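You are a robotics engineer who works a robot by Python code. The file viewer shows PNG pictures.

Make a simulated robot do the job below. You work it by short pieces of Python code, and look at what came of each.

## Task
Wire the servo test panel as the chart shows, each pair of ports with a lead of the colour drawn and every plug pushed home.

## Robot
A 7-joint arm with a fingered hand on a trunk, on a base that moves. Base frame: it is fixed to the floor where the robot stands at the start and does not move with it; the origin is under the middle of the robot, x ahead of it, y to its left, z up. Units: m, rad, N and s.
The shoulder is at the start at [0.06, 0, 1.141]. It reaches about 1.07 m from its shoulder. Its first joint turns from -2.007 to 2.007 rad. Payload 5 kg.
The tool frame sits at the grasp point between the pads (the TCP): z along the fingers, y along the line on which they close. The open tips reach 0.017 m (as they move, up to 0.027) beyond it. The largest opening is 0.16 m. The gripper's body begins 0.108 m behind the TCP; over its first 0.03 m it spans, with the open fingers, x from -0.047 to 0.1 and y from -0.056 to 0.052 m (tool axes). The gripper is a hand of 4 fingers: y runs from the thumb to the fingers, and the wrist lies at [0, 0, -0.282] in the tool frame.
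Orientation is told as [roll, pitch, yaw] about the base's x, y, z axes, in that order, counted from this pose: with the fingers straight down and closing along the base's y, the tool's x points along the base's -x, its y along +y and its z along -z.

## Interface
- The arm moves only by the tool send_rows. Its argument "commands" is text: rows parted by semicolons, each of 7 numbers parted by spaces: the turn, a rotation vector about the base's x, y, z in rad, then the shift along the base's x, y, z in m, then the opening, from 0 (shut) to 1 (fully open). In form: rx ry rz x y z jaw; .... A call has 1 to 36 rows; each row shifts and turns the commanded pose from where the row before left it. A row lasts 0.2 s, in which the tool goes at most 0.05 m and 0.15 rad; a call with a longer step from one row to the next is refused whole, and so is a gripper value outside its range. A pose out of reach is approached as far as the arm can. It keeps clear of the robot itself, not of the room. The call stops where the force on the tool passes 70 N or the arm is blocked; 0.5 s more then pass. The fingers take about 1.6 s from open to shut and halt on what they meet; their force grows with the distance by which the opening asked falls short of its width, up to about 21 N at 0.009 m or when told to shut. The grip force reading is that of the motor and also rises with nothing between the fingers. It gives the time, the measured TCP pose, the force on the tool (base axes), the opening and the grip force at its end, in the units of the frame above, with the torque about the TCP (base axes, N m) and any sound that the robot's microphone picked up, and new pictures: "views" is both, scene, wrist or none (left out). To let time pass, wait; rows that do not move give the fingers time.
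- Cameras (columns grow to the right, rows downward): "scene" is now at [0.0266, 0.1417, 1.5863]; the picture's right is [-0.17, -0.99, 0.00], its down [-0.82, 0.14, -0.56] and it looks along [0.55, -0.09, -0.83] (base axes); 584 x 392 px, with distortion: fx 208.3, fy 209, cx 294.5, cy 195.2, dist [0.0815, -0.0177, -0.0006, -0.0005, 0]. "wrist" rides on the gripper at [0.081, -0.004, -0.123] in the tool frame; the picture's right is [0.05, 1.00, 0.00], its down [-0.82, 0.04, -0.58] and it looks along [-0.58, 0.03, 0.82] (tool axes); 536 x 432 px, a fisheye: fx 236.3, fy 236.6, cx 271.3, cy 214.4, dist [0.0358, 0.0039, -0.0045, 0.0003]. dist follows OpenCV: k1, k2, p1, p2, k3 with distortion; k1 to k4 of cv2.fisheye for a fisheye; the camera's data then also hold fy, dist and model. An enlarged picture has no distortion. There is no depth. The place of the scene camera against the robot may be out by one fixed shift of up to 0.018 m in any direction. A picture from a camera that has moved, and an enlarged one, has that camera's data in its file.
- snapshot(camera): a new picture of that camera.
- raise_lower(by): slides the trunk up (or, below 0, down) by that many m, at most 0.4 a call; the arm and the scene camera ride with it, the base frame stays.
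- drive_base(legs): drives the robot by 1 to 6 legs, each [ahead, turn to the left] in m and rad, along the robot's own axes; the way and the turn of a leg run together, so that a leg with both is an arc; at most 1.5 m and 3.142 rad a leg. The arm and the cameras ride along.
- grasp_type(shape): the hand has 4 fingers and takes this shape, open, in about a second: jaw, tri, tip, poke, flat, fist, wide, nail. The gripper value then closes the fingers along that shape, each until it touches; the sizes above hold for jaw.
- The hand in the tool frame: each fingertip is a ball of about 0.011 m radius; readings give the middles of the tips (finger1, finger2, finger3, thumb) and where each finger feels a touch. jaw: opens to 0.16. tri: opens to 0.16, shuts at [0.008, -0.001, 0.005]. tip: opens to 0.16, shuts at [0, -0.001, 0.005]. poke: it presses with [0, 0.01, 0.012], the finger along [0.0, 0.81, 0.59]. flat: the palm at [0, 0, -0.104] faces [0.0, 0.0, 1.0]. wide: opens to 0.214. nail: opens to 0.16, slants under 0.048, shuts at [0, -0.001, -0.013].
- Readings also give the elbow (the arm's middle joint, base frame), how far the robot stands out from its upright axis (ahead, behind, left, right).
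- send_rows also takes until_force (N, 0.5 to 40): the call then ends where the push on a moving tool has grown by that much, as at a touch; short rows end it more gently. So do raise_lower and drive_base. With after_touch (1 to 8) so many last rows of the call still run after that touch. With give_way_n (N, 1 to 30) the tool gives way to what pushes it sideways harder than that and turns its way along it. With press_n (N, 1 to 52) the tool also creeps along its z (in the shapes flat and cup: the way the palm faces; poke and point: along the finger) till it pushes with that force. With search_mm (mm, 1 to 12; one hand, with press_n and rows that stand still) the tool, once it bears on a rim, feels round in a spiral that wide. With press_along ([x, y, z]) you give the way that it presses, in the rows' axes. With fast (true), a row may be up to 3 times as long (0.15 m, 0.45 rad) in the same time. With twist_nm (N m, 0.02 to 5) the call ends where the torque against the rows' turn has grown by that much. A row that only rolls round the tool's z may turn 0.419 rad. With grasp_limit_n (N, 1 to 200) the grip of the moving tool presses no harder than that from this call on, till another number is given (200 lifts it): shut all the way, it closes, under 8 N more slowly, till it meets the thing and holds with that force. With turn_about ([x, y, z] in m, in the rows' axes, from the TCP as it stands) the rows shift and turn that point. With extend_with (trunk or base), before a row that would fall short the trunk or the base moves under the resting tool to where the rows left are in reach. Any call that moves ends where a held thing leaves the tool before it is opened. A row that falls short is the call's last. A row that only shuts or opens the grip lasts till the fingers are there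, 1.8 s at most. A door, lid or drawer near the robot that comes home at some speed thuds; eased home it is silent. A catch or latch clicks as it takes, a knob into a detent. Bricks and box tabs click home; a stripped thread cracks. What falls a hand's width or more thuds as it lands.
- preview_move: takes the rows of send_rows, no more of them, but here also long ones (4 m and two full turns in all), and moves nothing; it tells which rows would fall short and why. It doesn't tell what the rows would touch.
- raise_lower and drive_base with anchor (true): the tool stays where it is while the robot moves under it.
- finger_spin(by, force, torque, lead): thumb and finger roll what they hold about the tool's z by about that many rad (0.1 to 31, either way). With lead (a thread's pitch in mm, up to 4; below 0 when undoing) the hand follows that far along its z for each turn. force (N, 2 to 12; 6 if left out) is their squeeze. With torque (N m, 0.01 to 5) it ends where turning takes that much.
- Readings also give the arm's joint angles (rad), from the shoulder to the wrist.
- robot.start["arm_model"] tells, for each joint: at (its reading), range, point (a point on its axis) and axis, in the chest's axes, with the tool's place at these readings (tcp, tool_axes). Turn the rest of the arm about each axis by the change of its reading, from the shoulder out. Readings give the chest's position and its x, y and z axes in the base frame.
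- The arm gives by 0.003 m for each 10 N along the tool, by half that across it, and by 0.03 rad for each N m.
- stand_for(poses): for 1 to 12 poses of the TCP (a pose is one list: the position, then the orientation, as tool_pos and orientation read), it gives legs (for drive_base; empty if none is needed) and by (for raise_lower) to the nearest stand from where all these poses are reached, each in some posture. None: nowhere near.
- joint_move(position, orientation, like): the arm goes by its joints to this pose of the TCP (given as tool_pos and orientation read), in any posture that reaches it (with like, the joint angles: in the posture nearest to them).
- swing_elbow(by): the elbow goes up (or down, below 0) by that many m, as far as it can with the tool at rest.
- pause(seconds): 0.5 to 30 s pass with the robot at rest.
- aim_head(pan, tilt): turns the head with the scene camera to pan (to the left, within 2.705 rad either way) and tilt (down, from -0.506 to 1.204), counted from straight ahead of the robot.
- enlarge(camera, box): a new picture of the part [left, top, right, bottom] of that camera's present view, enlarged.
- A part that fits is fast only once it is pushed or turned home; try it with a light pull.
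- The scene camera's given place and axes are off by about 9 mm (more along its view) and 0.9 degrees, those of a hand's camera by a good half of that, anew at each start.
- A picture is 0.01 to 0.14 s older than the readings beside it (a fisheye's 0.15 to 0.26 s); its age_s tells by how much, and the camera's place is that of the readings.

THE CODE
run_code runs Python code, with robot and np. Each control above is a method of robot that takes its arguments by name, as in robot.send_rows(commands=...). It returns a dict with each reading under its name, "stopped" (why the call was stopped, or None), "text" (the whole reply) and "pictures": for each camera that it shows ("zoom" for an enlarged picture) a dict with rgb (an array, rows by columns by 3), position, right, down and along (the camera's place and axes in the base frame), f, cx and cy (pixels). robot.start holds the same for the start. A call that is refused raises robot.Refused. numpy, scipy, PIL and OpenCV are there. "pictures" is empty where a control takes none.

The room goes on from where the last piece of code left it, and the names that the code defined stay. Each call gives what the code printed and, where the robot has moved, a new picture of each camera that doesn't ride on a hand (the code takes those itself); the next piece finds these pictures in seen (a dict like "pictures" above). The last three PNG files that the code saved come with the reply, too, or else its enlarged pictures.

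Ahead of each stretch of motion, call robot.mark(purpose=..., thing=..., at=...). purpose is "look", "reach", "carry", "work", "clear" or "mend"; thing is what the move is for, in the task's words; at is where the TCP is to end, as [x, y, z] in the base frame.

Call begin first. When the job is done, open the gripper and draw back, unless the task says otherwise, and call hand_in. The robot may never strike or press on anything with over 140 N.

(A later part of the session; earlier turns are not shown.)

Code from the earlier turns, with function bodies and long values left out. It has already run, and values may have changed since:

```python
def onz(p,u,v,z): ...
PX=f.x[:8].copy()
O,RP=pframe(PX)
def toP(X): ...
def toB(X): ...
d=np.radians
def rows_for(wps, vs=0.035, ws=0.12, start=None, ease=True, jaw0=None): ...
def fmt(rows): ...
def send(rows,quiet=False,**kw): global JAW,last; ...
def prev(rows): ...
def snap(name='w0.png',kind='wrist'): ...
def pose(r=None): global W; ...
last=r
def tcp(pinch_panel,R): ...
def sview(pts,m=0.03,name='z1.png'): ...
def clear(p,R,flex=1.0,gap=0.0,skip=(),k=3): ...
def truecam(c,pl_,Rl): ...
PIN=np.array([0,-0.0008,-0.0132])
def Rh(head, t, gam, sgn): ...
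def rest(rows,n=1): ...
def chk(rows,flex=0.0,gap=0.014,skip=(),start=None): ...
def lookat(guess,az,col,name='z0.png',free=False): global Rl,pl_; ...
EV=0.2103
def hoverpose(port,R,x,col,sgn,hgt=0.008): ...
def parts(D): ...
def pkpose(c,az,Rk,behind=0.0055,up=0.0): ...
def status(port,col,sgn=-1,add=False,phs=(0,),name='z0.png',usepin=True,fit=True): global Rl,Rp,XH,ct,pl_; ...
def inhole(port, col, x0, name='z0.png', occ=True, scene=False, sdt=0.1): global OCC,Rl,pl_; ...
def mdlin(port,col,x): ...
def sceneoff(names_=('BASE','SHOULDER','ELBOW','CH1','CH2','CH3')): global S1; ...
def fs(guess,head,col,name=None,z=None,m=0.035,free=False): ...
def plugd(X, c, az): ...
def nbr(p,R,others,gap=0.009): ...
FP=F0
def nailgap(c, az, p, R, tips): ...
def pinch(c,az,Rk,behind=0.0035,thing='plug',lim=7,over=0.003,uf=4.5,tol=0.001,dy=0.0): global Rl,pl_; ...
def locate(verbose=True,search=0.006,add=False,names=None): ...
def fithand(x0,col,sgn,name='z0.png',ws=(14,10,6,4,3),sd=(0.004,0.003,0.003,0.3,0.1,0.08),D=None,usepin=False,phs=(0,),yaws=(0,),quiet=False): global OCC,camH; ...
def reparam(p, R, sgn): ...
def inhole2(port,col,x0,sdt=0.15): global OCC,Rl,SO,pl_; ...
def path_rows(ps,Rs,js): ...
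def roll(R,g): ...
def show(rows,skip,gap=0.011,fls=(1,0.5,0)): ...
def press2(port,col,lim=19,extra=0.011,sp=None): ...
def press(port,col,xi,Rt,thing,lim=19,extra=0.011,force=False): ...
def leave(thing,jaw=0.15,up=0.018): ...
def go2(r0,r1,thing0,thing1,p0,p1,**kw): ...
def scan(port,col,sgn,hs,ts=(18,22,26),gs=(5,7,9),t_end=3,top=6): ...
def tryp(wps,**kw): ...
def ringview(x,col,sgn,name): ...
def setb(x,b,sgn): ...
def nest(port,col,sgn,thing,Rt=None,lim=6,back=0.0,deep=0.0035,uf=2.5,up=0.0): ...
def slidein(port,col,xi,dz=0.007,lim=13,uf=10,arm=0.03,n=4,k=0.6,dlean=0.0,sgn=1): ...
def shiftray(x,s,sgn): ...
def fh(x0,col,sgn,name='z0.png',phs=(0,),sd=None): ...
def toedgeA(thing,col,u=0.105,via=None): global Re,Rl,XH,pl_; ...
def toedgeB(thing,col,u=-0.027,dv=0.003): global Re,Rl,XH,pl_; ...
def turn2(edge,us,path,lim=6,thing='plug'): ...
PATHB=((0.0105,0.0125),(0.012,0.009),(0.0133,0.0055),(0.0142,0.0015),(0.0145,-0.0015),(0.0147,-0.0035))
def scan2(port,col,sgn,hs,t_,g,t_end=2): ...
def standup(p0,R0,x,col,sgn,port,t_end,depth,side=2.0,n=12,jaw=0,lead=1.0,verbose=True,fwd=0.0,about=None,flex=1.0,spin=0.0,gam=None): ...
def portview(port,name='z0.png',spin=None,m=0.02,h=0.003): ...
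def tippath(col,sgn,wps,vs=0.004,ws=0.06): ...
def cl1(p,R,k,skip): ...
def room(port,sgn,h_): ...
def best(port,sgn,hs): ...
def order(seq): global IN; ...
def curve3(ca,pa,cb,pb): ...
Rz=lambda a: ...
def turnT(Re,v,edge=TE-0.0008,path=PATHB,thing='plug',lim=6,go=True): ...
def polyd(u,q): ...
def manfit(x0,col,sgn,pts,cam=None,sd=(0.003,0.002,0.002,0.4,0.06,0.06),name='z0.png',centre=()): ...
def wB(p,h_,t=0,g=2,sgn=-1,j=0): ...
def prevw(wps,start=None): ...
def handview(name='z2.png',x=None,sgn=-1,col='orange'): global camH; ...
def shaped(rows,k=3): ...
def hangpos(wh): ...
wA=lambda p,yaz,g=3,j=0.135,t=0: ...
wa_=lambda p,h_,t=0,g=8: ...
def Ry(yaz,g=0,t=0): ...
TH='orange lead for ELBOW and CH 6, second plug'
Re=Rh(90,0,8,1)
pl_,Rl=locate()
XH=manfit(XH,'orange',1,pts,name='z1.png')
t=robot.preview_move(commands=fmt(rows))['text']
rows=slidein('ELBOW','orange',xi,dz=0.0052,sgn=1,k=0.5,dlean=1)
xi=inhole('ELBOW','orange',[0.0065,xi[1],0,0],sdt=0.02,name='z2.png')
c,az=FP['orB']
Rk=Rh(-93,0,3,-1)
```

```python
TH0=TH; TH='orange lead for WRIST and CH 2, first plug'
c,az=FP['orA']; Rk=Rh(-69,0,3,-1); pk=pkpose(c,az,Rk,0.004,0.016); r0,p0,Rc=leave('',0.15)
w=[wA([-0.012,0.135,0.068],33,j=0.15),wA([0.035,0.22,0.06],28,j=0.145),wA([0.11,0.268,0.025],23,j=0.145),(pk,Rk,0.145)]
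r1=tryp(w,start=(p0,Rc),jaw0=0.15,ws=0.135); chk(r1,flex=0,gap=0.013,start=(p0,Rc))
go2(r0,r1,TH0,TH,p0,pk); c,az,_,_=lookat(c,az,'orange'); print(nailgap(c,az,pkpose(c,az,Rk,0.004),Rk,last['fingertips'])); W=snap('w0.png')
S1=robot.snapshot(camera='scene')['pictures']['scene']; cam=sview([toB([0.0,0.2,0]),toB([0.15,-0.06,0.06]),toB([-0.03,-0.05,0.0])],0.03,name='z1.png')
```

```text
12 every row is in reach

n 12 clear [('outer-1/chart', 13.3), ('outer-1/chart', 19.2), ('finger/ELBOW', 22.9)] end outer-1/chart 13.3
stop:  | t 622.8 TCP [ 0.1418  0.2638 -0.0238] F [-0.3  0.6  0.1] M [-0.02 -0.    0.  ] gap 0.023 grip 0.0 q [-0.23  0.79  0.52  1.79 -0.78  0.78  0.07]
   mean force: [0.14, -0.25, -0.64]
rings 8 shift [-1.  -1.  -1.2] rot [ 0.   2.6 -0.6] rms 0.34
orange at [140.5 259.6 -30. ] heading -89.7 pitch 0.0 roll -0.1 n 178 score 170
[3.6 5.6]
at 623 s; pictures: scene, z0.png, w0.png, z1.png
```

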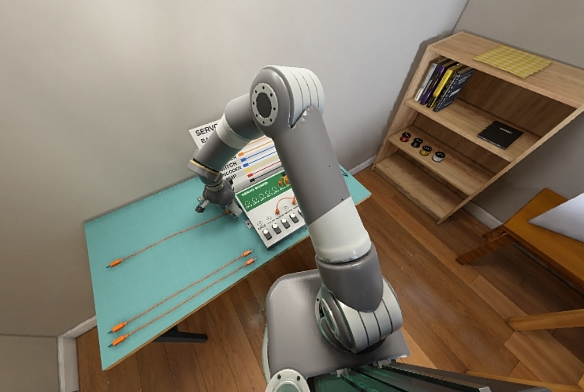

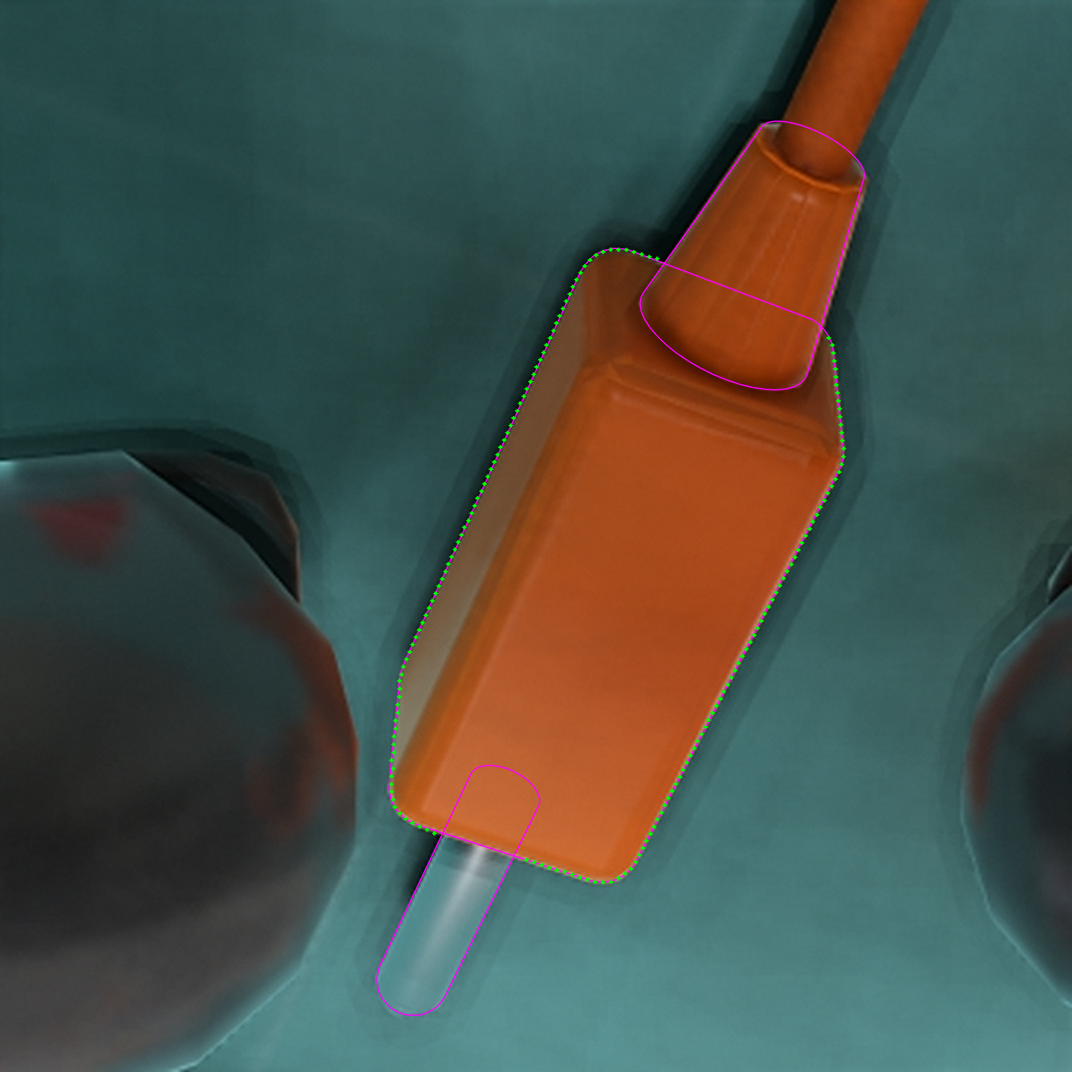

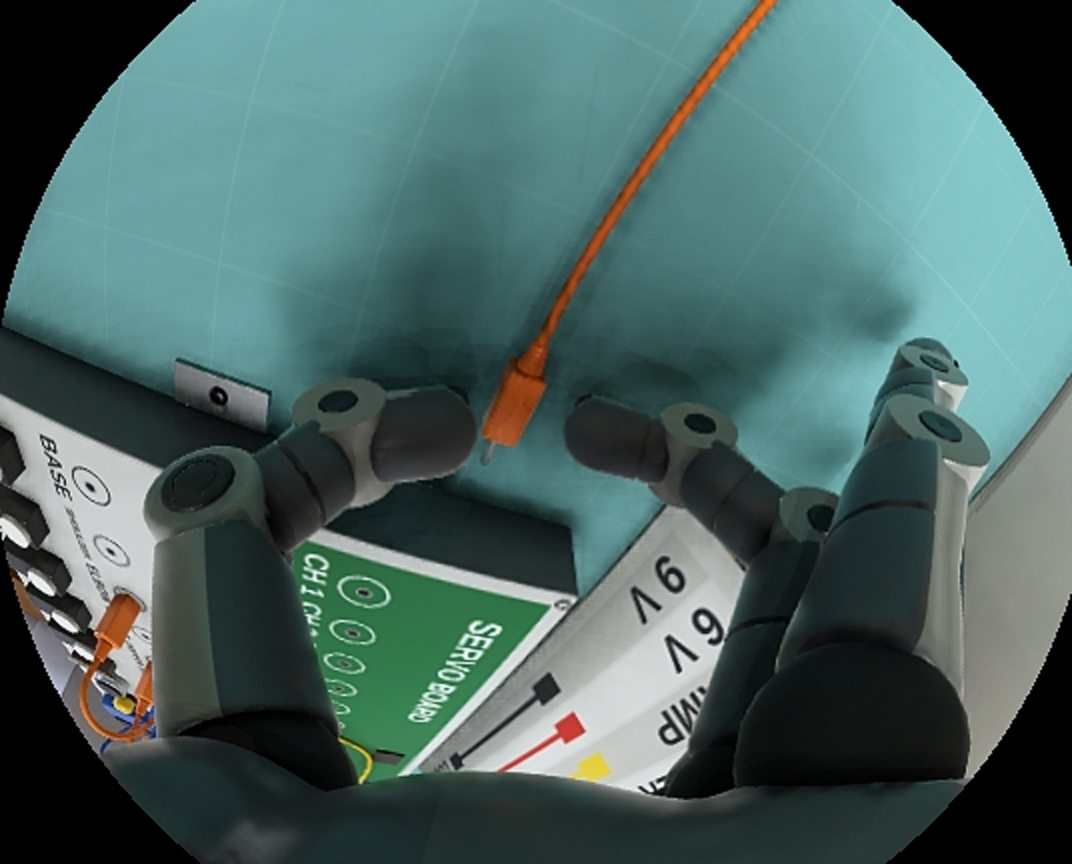

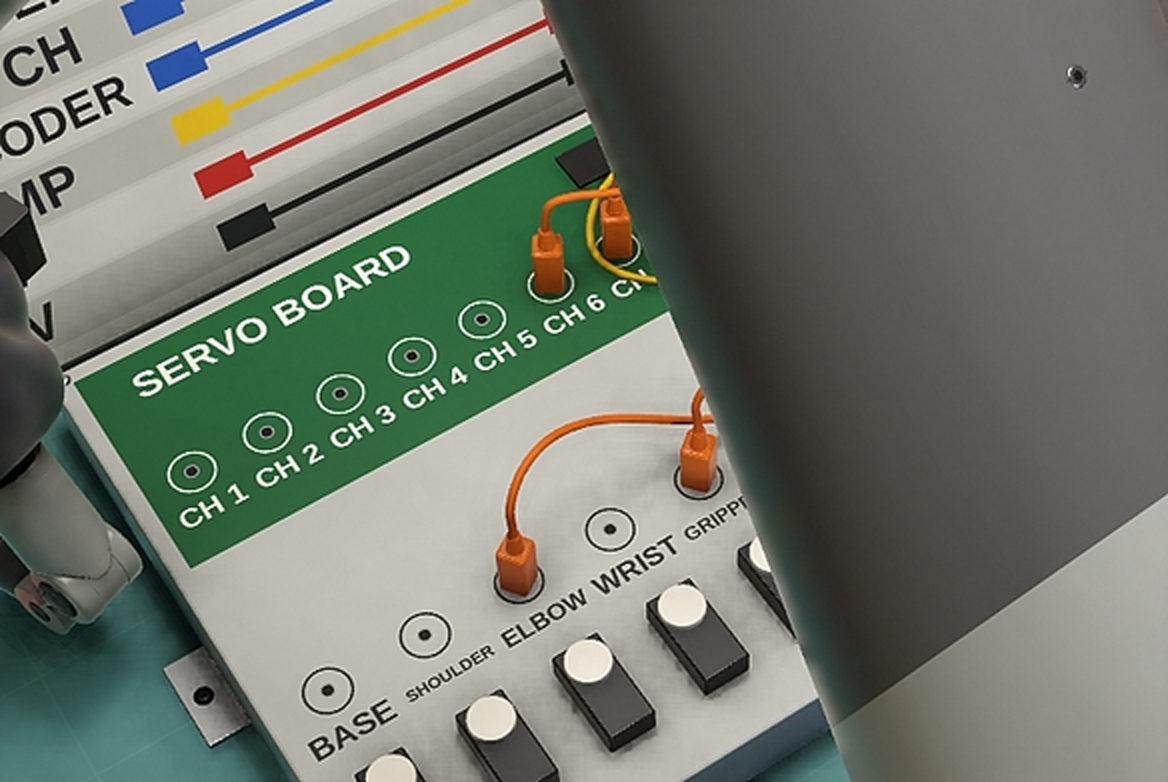

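```python
if pinch(c,az,Rk,0.0042,TH,dy=0.0008):
    XH=fithand([0.004,0,0.005,0,d(-5),0],'orange',-1,name='z0.png',yaws=(-12,-6,0,5)); print(last['fingertips'])
```

```text
stop: stopped in row 7: the force on the tool changed by as much as was aske | t 624.8 TCP [ 0.1411  0.2638 -0.0368] F [-0.8 -0.3  1.5] M [-0.04  0.03 -0.01] gap 0.023 grip 0.1 q [-0.25  0.81  0.49  1.79 -0.8   0.74  0.11]
   touch: [-, -, -, [0.0, -0.0249, -0.0023]]
above the aim by -0.4 mm
stop:  | t 626.7 TCP [ 0.142   0.2637 -0.0383] F [1.2 0.6 4.6] M [ 0.08 -0.35  0.03] gap 0.0076 grip 7.4 q [-0.25  0.81  0.49  1.8  -0.8   0.72  0.12]
   touch: [[0.0298, 0.1095, 0.0056], [0.0006, 0.0042, -0.0118], [-0.0288, 0.1055, 0.0066], [-0.0009, -0.0091, -0.0126]]
in hand: behind 3.2 side -1.0 off 4.7 mm; pivot 1.9 yaw -8.1 roll -2.8 deg; n=99 score=91
[[0.0299, 0.1098, -0.0029], [-0.0008, 0.0116, -0.0118], [-0.0307, 0.1068, -0.002], [-0.0002, -0.0196, -0.0138]]
at 627 s; pictures: scene, z0.png
```

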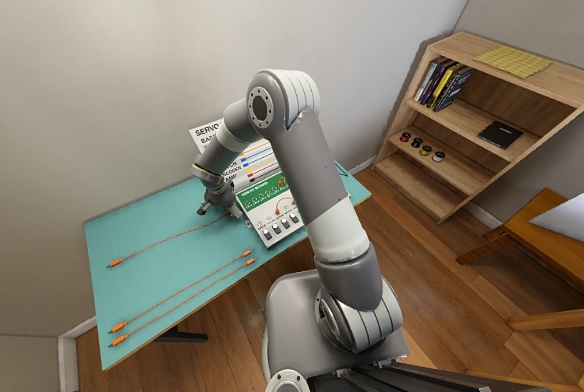

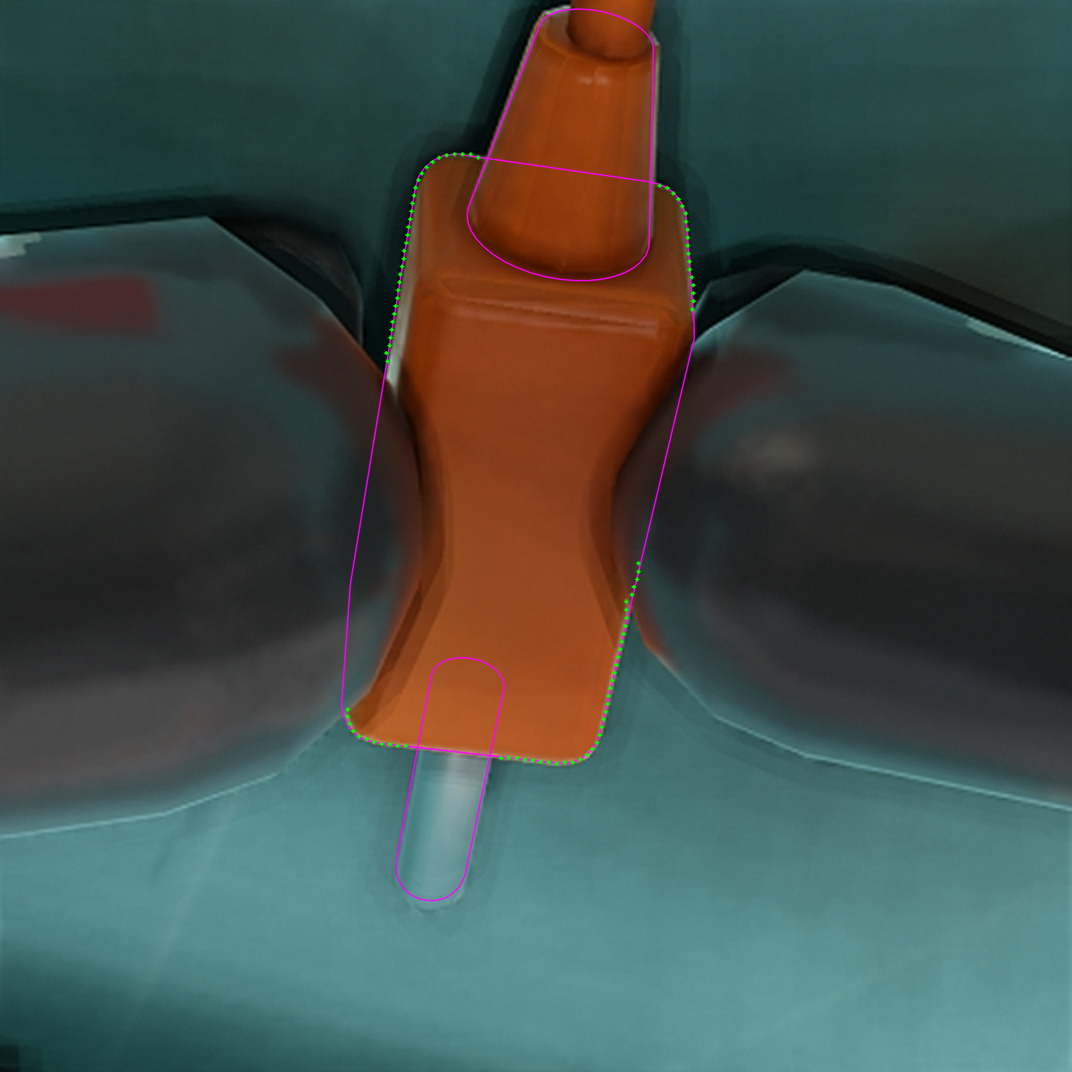

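```python
def toedgeB2(thing,col,mids,u=-0.027,dv=0.003):
    global XH,pl_,Rl,Re
    pc,Rc=pose(); pp=toP(pc+Rc@PIN); h0=np.degrees(np.arctan2(*(RP.T@-Rc[:,0])[[1,0]])); Re=Rh(90,0,7,-1); pe=tcp([u+0.003,EV+0.0095+dv,0.0185],Re)
    w=[wB(pp+[-0.002,0.002,0.028],h0+2,0,5)]+[wB(p,h0+(90-h0)*f,0,7) for p,f in mids]+[(pe+[0,0,0.014],Re,0),(pe,Re,0)]
    rows=rest(rows_for(w,vs=0.027,ws=0.135),2); chk(rows,flex=1,gap=0); t=robot.preview_move(commands=fmt(rows))['text']
    if not t.startswith('every'): print(t); return
    robot.mark(purpose='carry',thing=thing,at=list(pe))
    send(rows,grasp_limit_n=7); x=fithand(XH,col,-1,usepin=False,yaws=(0,5)); XH=XH if x is None else x; pl_,Rl=locate(); print(toP(pl_+Rl@PIN)); snap('z1.png')
toedgeB2(TH,'orange',[([0.11,0.25,0.05],0.1),([0.025,0.195,0.085],0.55),([-0.02,0.2,0.062],0.9)])
```

```text
n 27 clear [('outer+1/table', 0.4), ('nail/panel', 6.9), ('nail/panel', 15.1)] end nail/panel 6.9
stop:  | t 632.3 TCP [-0.0273  0.2206  0.0022] F [-0.1 -0.5  0.6] M [ 0.02 -0.01  0.01] gap 0.0076 grip 6.8 q [ 0.32  0.81  1.08  2.22 -1.21  1.02 -2.44]
   mean force: [-0.25, 0.04, -0.74] | touch: [-, [0.0011, 0.0039, -0.0127], -, [-0.0007, -0.0082, -0.0123]]
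in hand: behind 4.0 side -0.9 off 7.1 mm; pivot -0.0 yaw -7.4 roll -0.5 deg; n=96 score=85
rings 3 shift [-0.2 -0.9 -0.5] rot [-1.5  2.6 -9.7] rms 0.99
[-0.02435245  0.21864757  0.0151752 ]
at 632 s; pictures: scene, z0.png, z1.png
```

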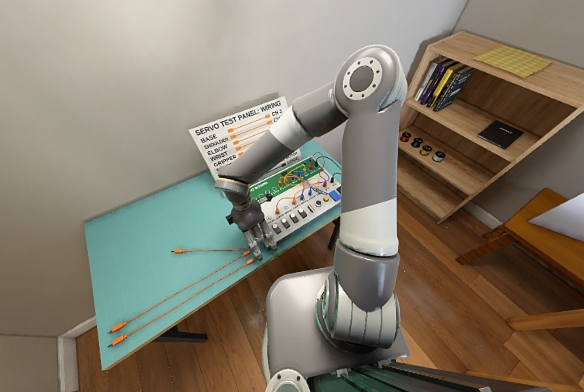

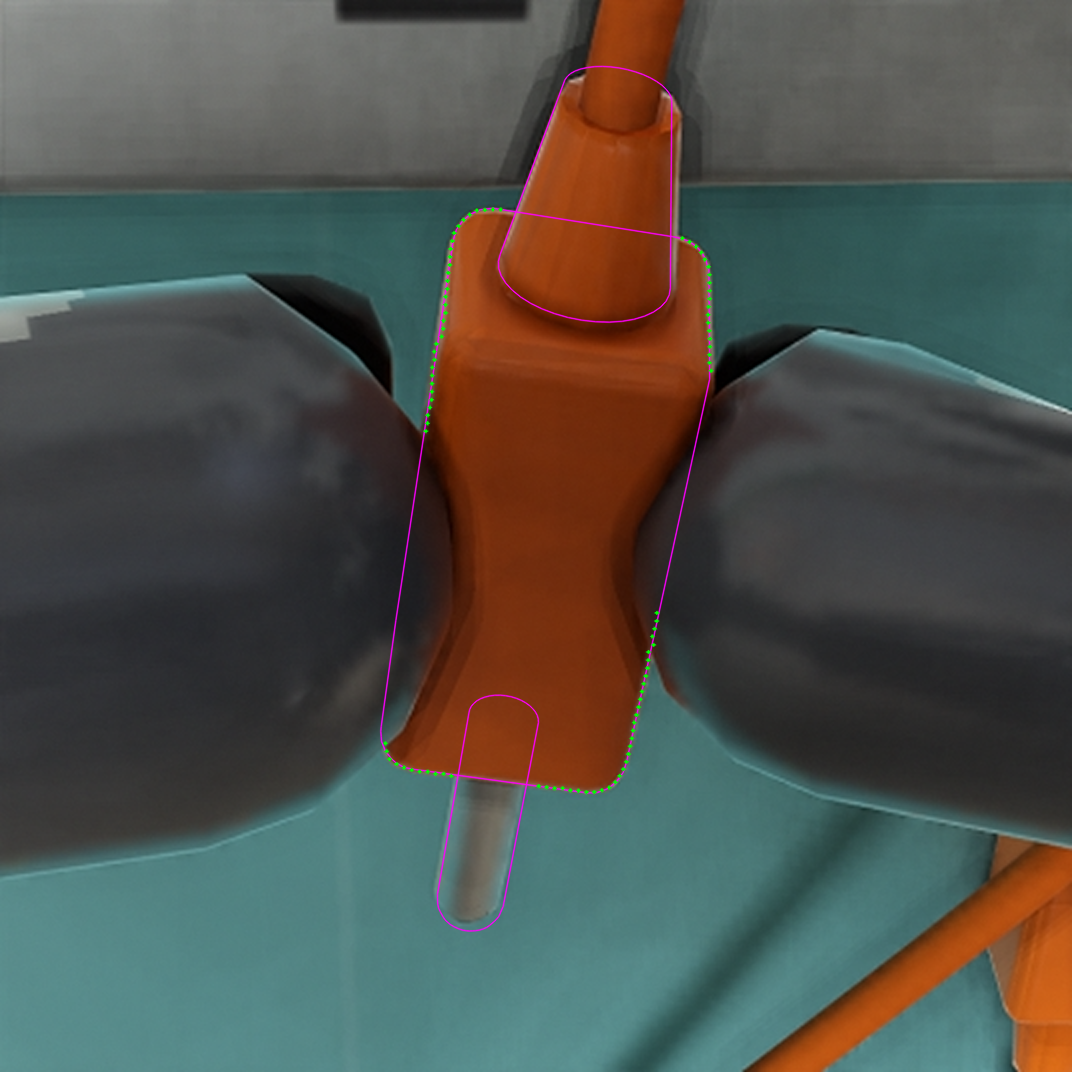

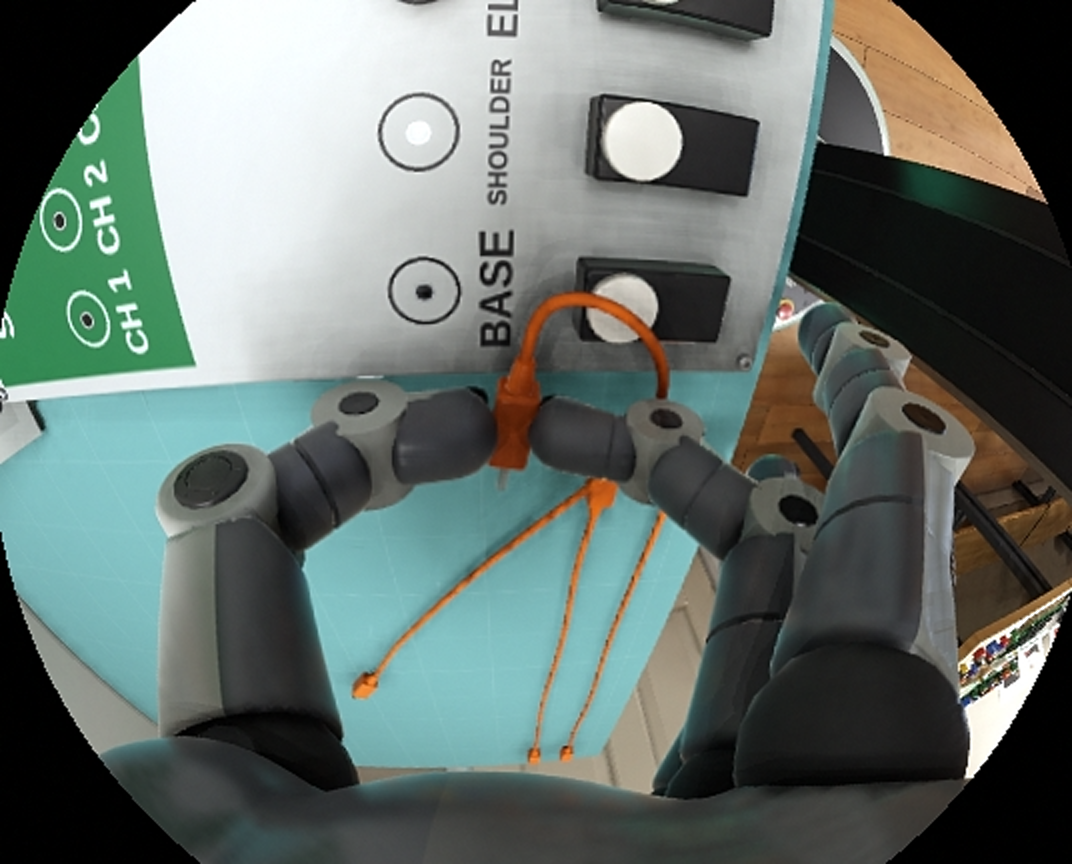

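```python
camE=truecam(camH,pl_,Rl); z0=toB([0,0,0])[2]; e=np.array([toP(onz(camE,q[0]/2,q[1]/2,z0)) for q in ((100,191),(300,188),(800,183),(1000,181))]); print((e*1000).round(1))
for nn in (['BASE','CH1','CH2'],['BASE','CH1','CH2','SHOULDER'],['CH1','CH2','CH3']):
    a,b=locate(names=nn); print((toP(a+b@PIN)*1000).round(1))
pc,Rc=pose(); print(toP(pc+Rc@PIN)*1000)
```

```text
[[ -3.7 209.6   0. ]
 [-12.8 209.6   0. ]
 [-36.4 209.6   0. ]
 [-46.1 209.7   0. ]]
rings 2 shift [-0.2 -1.  -0.4] rot [-1.7  3.1 -8.9] rms 1.06
[-24.4 218.5  15.2]
rings 3 shift [-0.2 -0.9 -0.5] rot [-1.5  2.6 -9.7] rms 0.99
[-24.4 218.6  15.2]
rings 1 shift [-0.3 -2.1 -1. ] rot [-1.9  0.5 -1.5] rms 0.66
[-24.4 217.5  14.6]
[-24.19217776 219.558075    15.66585381]
at 632 s; pictures: 3272_zoom.png, 3273_zoom.png, 3275_zoom.png
```

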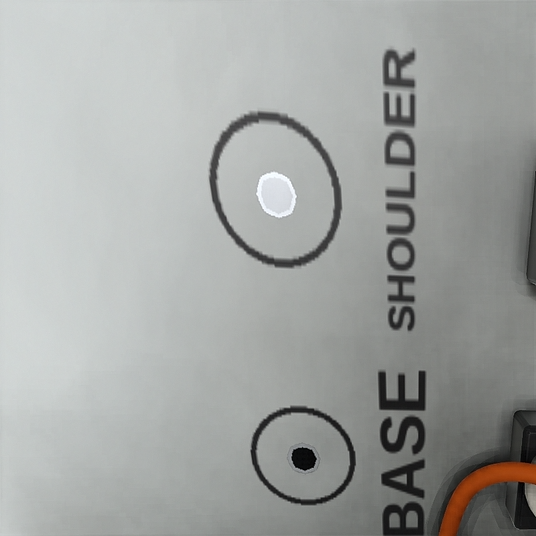

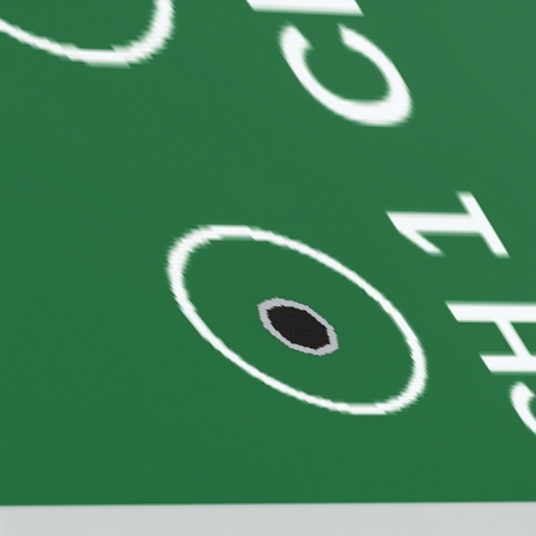

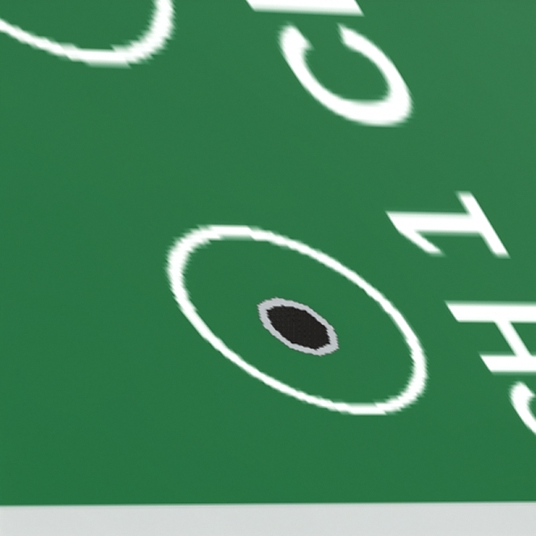

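```python
pl_,Rl=locate(); turn2(EV-0.0008,np.linspace(-0.0255,-0.029,6),PATHB,thing=TH)
XH=np.array([0.004,-0.0005,0.0048,d(44),d(-2.5),d(-2.4)]); handview('z0.png'); pl_,Rl=locate(); print(toP(pl_+Rl@PIN)); W=snap('w0.png')
```

```text
rings 3 shift [-0.2 -0.9 -0.5] rot [-1.5  2.6 -9.7] rms 0.99
n 8 clear [('thumb/panel', -1.2), ('thumb/panel', -0.4), ('thumb/panel', -0.1)] end thumb/panel 0.1
stop:  | t 634.1 TCP [-0.0319  0.2262 -0.0157] F [ 0.3  1.  -0.1] M [-0.02 -0.04 -0.01] gap 0.0068 grip 5.9 q [ 0.28  0.83  1.04  2.22 -1.25  0.98 -2.38]
   mean force: [0.06, 0.44, 0.15] | touch: [-, [0.0005, 0.004, -0.0122], -, [-0.0001, -0.0079, -0.0129]]
rings 2 shift [-0.2 -1.8  0.1] rot [-1.1 -0.2  0.3] rms 0.42
[-0.02885927  0.22491367 -0.0030134 ]
at 634 s; pictures: scene, z0.png, w0.png
```

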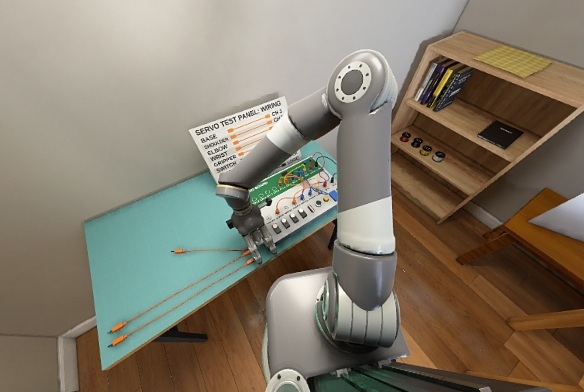

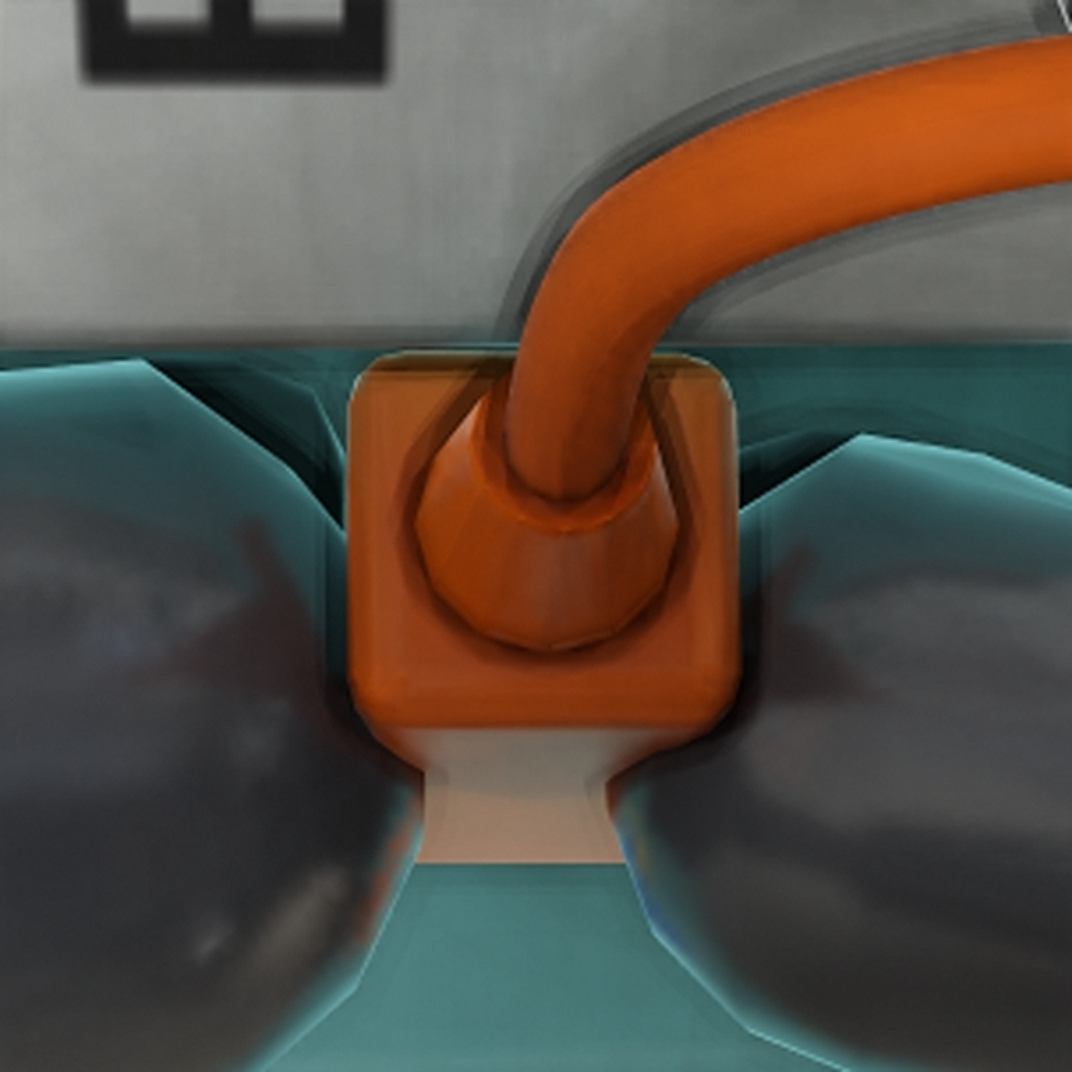

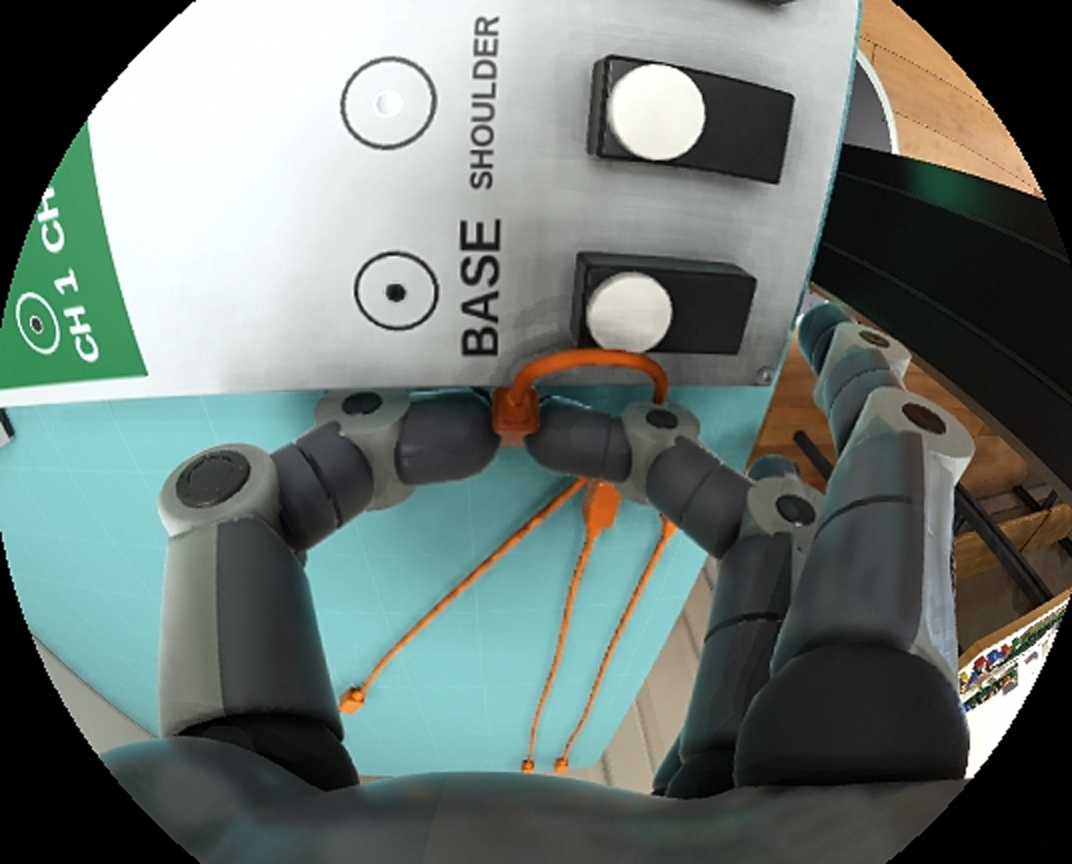

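```python
x=manfit(XH,'orange',-1,[(0,347,450),(0,349,600),(0,737,450),(0,740,600),(0,440,863),(0,610,863),(0,420,351),(0,680,353)],centre=[(-0.021,563.5,443),(-0.013,548,523)],name=None); XH=x
if x[3]<d(43):
    send(rest(np.array([np.r_[0,0,0,RP@[0,-0.0003,-0.0011],0]]*2),2),grasp_limit_n=6,until_force=6); XH[3]+=d(5); handview('z0.png')
```

```text
in hand: behind 4.6 side -0.6 off 3.8 mm; pivot 41.2 yaw -3.7 roll -3.8 deg [ 1.5 -0.5  1.   0.3 -0.8 -0.  -0.7 -1.  -0.3  1.5  0.2 -0.7  0.2 -0.1
 -0.5 -0.1 -0.4 -0.4]
stop:  | t 635.1 TCP [-0.0314  0.2275 -0.0175] F [-0.4 -0.2  1. ] M [-0.03 -0.03 -0.01] gap 0.0068 grip 5.9 q [ 0.27  0.84  1.03  2.22 -1.25  0.97 -2.37]
   mean force: [-0.58, 0.01, 0.97] | touch: [-, [0.0004, 0.0043, -0.0125], -, [0.0006, -0.0084, -0.0133]]
at 635 s; pictures: scene, z0.png
```

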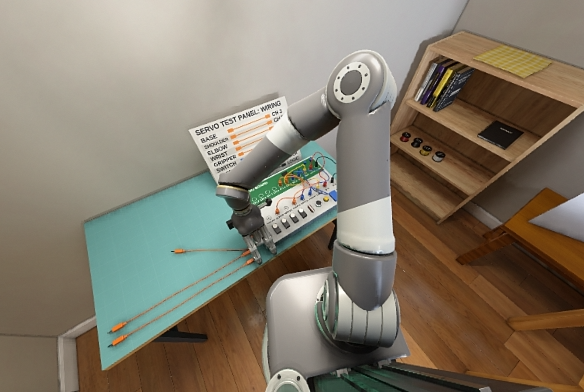

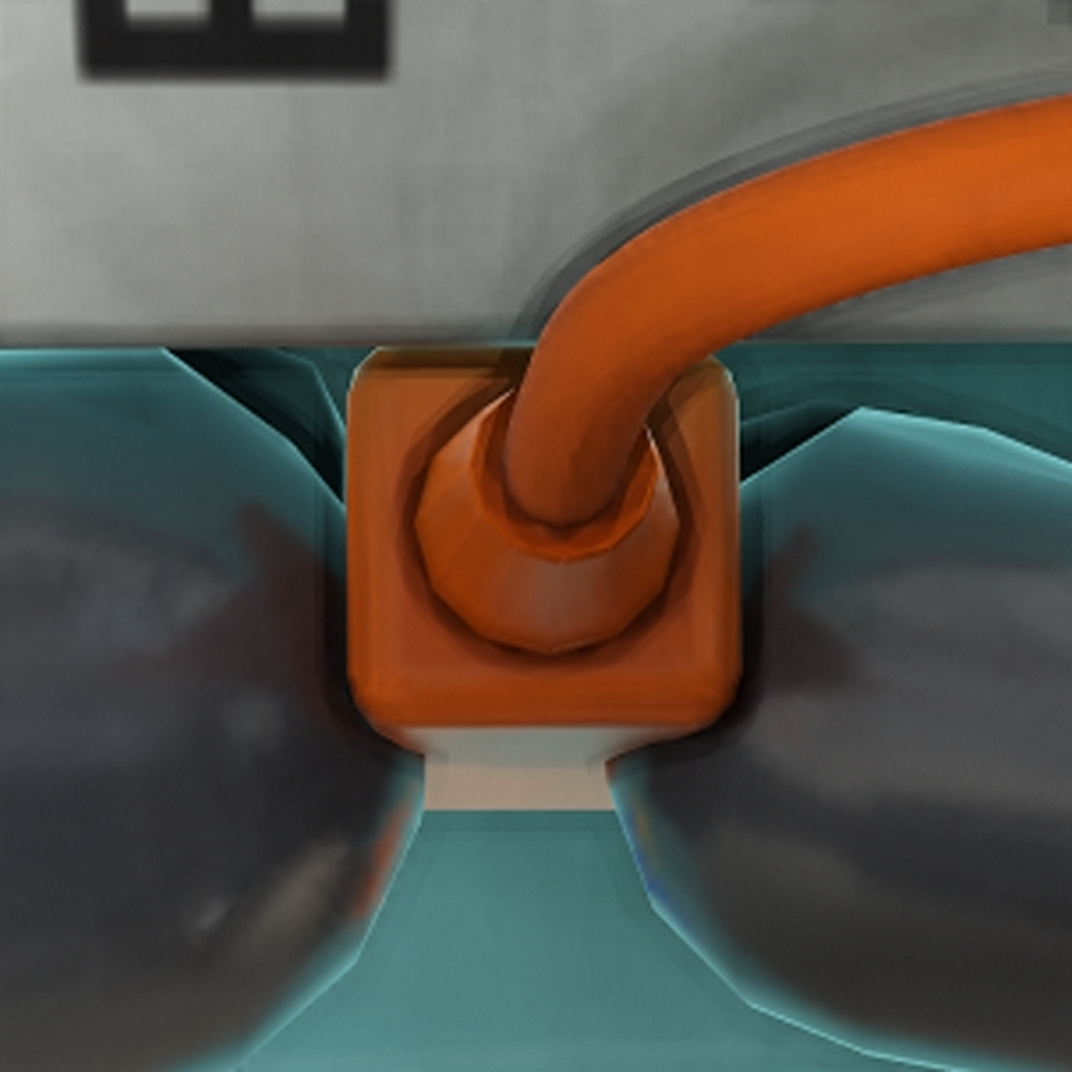

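```python
XH=manfit(XH,'orange',-1,[(0,346,450),(0,347,600),(0,738,450),(0,741,600),(0,440,810),(0,600,810)],centre=[(-0.021,563.5,472),(-0.013,548,523)],name=None); XH[3]-=d(4)
scan2('CH2','orange',-1,(25,35,45,55,65),26,10)
```

```text
in hand: behind 3.4 side -0.7 off 3.3 mm; pivot 46.0 yaw -4.0 roll -3.5 deg [ 0.5 -0.4 -0.1 -0.  -0.3  0.4 -0.3 -0.1  0.   0.2 -0.4 -0.  -0.2 -0.
 -0.1  0.1]
25 nest [('nail/panel', 11.0), ('thumb/panel', 13.3)] in [('nail/panel', 7.8), ('thumb/panel', 9.6)] open [('nail/panel', 7.2)] [('nail/panel', 7.2)] press [('outer+1/panel', 13.5)]
35 nest [('nail/panel', 11.0), ('thumb/panel', 13.3)] in [('outer+1/panel', 4.4), ('nail/panel', 7.8)] open [('nail/panel', 7.2)] [('nail/panel', 7.2)] press [('outer+1/panel', 8.9)]
45 nest [('nail/panel', 11.0), ('outer-1/panel', 12.2)] in [('outer+1/panel', 4.3), ('nail/panel', 7.8)] open [('nail/panel', 7.2)] [('nail/panel', 7.2)] press [('outer+1/panel', 8.9)]
55 nest [('outer-1/panel', 6.0), ('nail/panel', 11.0)] in [('outer+1/panel', 4.3), ('nail/panel', 7.8)] open [('nail/panel', 7.2)] [('nail/panel', 7.2)] press [('outer+1/panel', 8.9)]
65 nest [('outer-1/panel', 5.3), ('nail/panel', 11.0)] in [('outer+1/panel', 4.3), ('outer-1/panel', 4.8)] open [('nail/panel', 7.2)] [('nail/panel', 7.2)] press [('outer+1/panel', 8.9)]
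at 635 s; pictures: none, as the robot has not moved
```

```python
pc,Rc=pose(); Rt=Rh(40,26,10,-1); ph=hoverpose('CH2',Rt,XH,'orange',-1,0.014)
w=[(pc+RP@[0.001,0.003,0.002],Rc,0),(pc+RP@[0.002,0.005,0.022],Rc,0),wB([-0.01,0.222,0.055],85,3,7),wB([0.04,0.185,0.085],66,12,8),wB([0.088,0.145,0.075],46,22,10),(ph,Rt,0)]
r0=rows_for(w[:2],vs=0.01,ease=False); rows=rest(np.r_[r0,rows_for(w[2:],vs=0.025,start=w[1][:2])],2); prev(rows); chk(rows,flex=1,gap=0)
robot.mark(purpose='carry',thing=TH,at=list(ph)); send(rows,grasp_limit_n=7); status('CH2','orange',-1,fit=False); handview('z2.png'); W=snap('w0.png')
S1=robot.snapshot(camera='scene')['pictures']['scene']; cam=sview([toB([-0.1,0.55,-0.03]),toB([0.2,0.1,0.05]),toB([-0.1,0.05,0.0]),toB([0.2,0.5,-0.03])],0.02,name='z1.png')
```

```text
every row is in reach
fingertips at the last pose, as now bent (base frame): [[0.591, 0.019, 0.911], [0.678, 0.001, 0.898], [0.617, 0.066, 0.884], [0.702, -0.015, 0.894]]
n 17 clear [('thumb/panel', 6.3), ('thumb/panel', 7.9), ('outer+1/panel', 12.8)] end nail/panel 25.0
stop:  | t 638.6 TCP [0.1024 0.1428 0.0279] F [-0.7  0.2  0.3] M [-0.04 -0.01  0.03] gap 0.0041 grip 7.0 q [-0.03  0.99  0.72  1.46 -1.2   1.75 -2.35]
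   mean force: [0.39, -0.16, -0.45] | touch: [-, [-0.0004, 0.0032, -0.0118], -, [0.0003, -0.0082, -0.0121]]
rings 9 shift [ 0.2 -2.7 -0.2] rot [-0.9  3.2 -0.7] rms 0.53
tip centre - hole (mm) [-1.97 -1.17 12.88] axis [ 0.225  0.307 -0.925] off vertical 22.4 [('nail/panel', 23.9), ('outer-1/panel', 24.5), ('thumb/panel', 26.2)]
at 639 s; pictures: scene, z2.png, w0.png, z1.png
```

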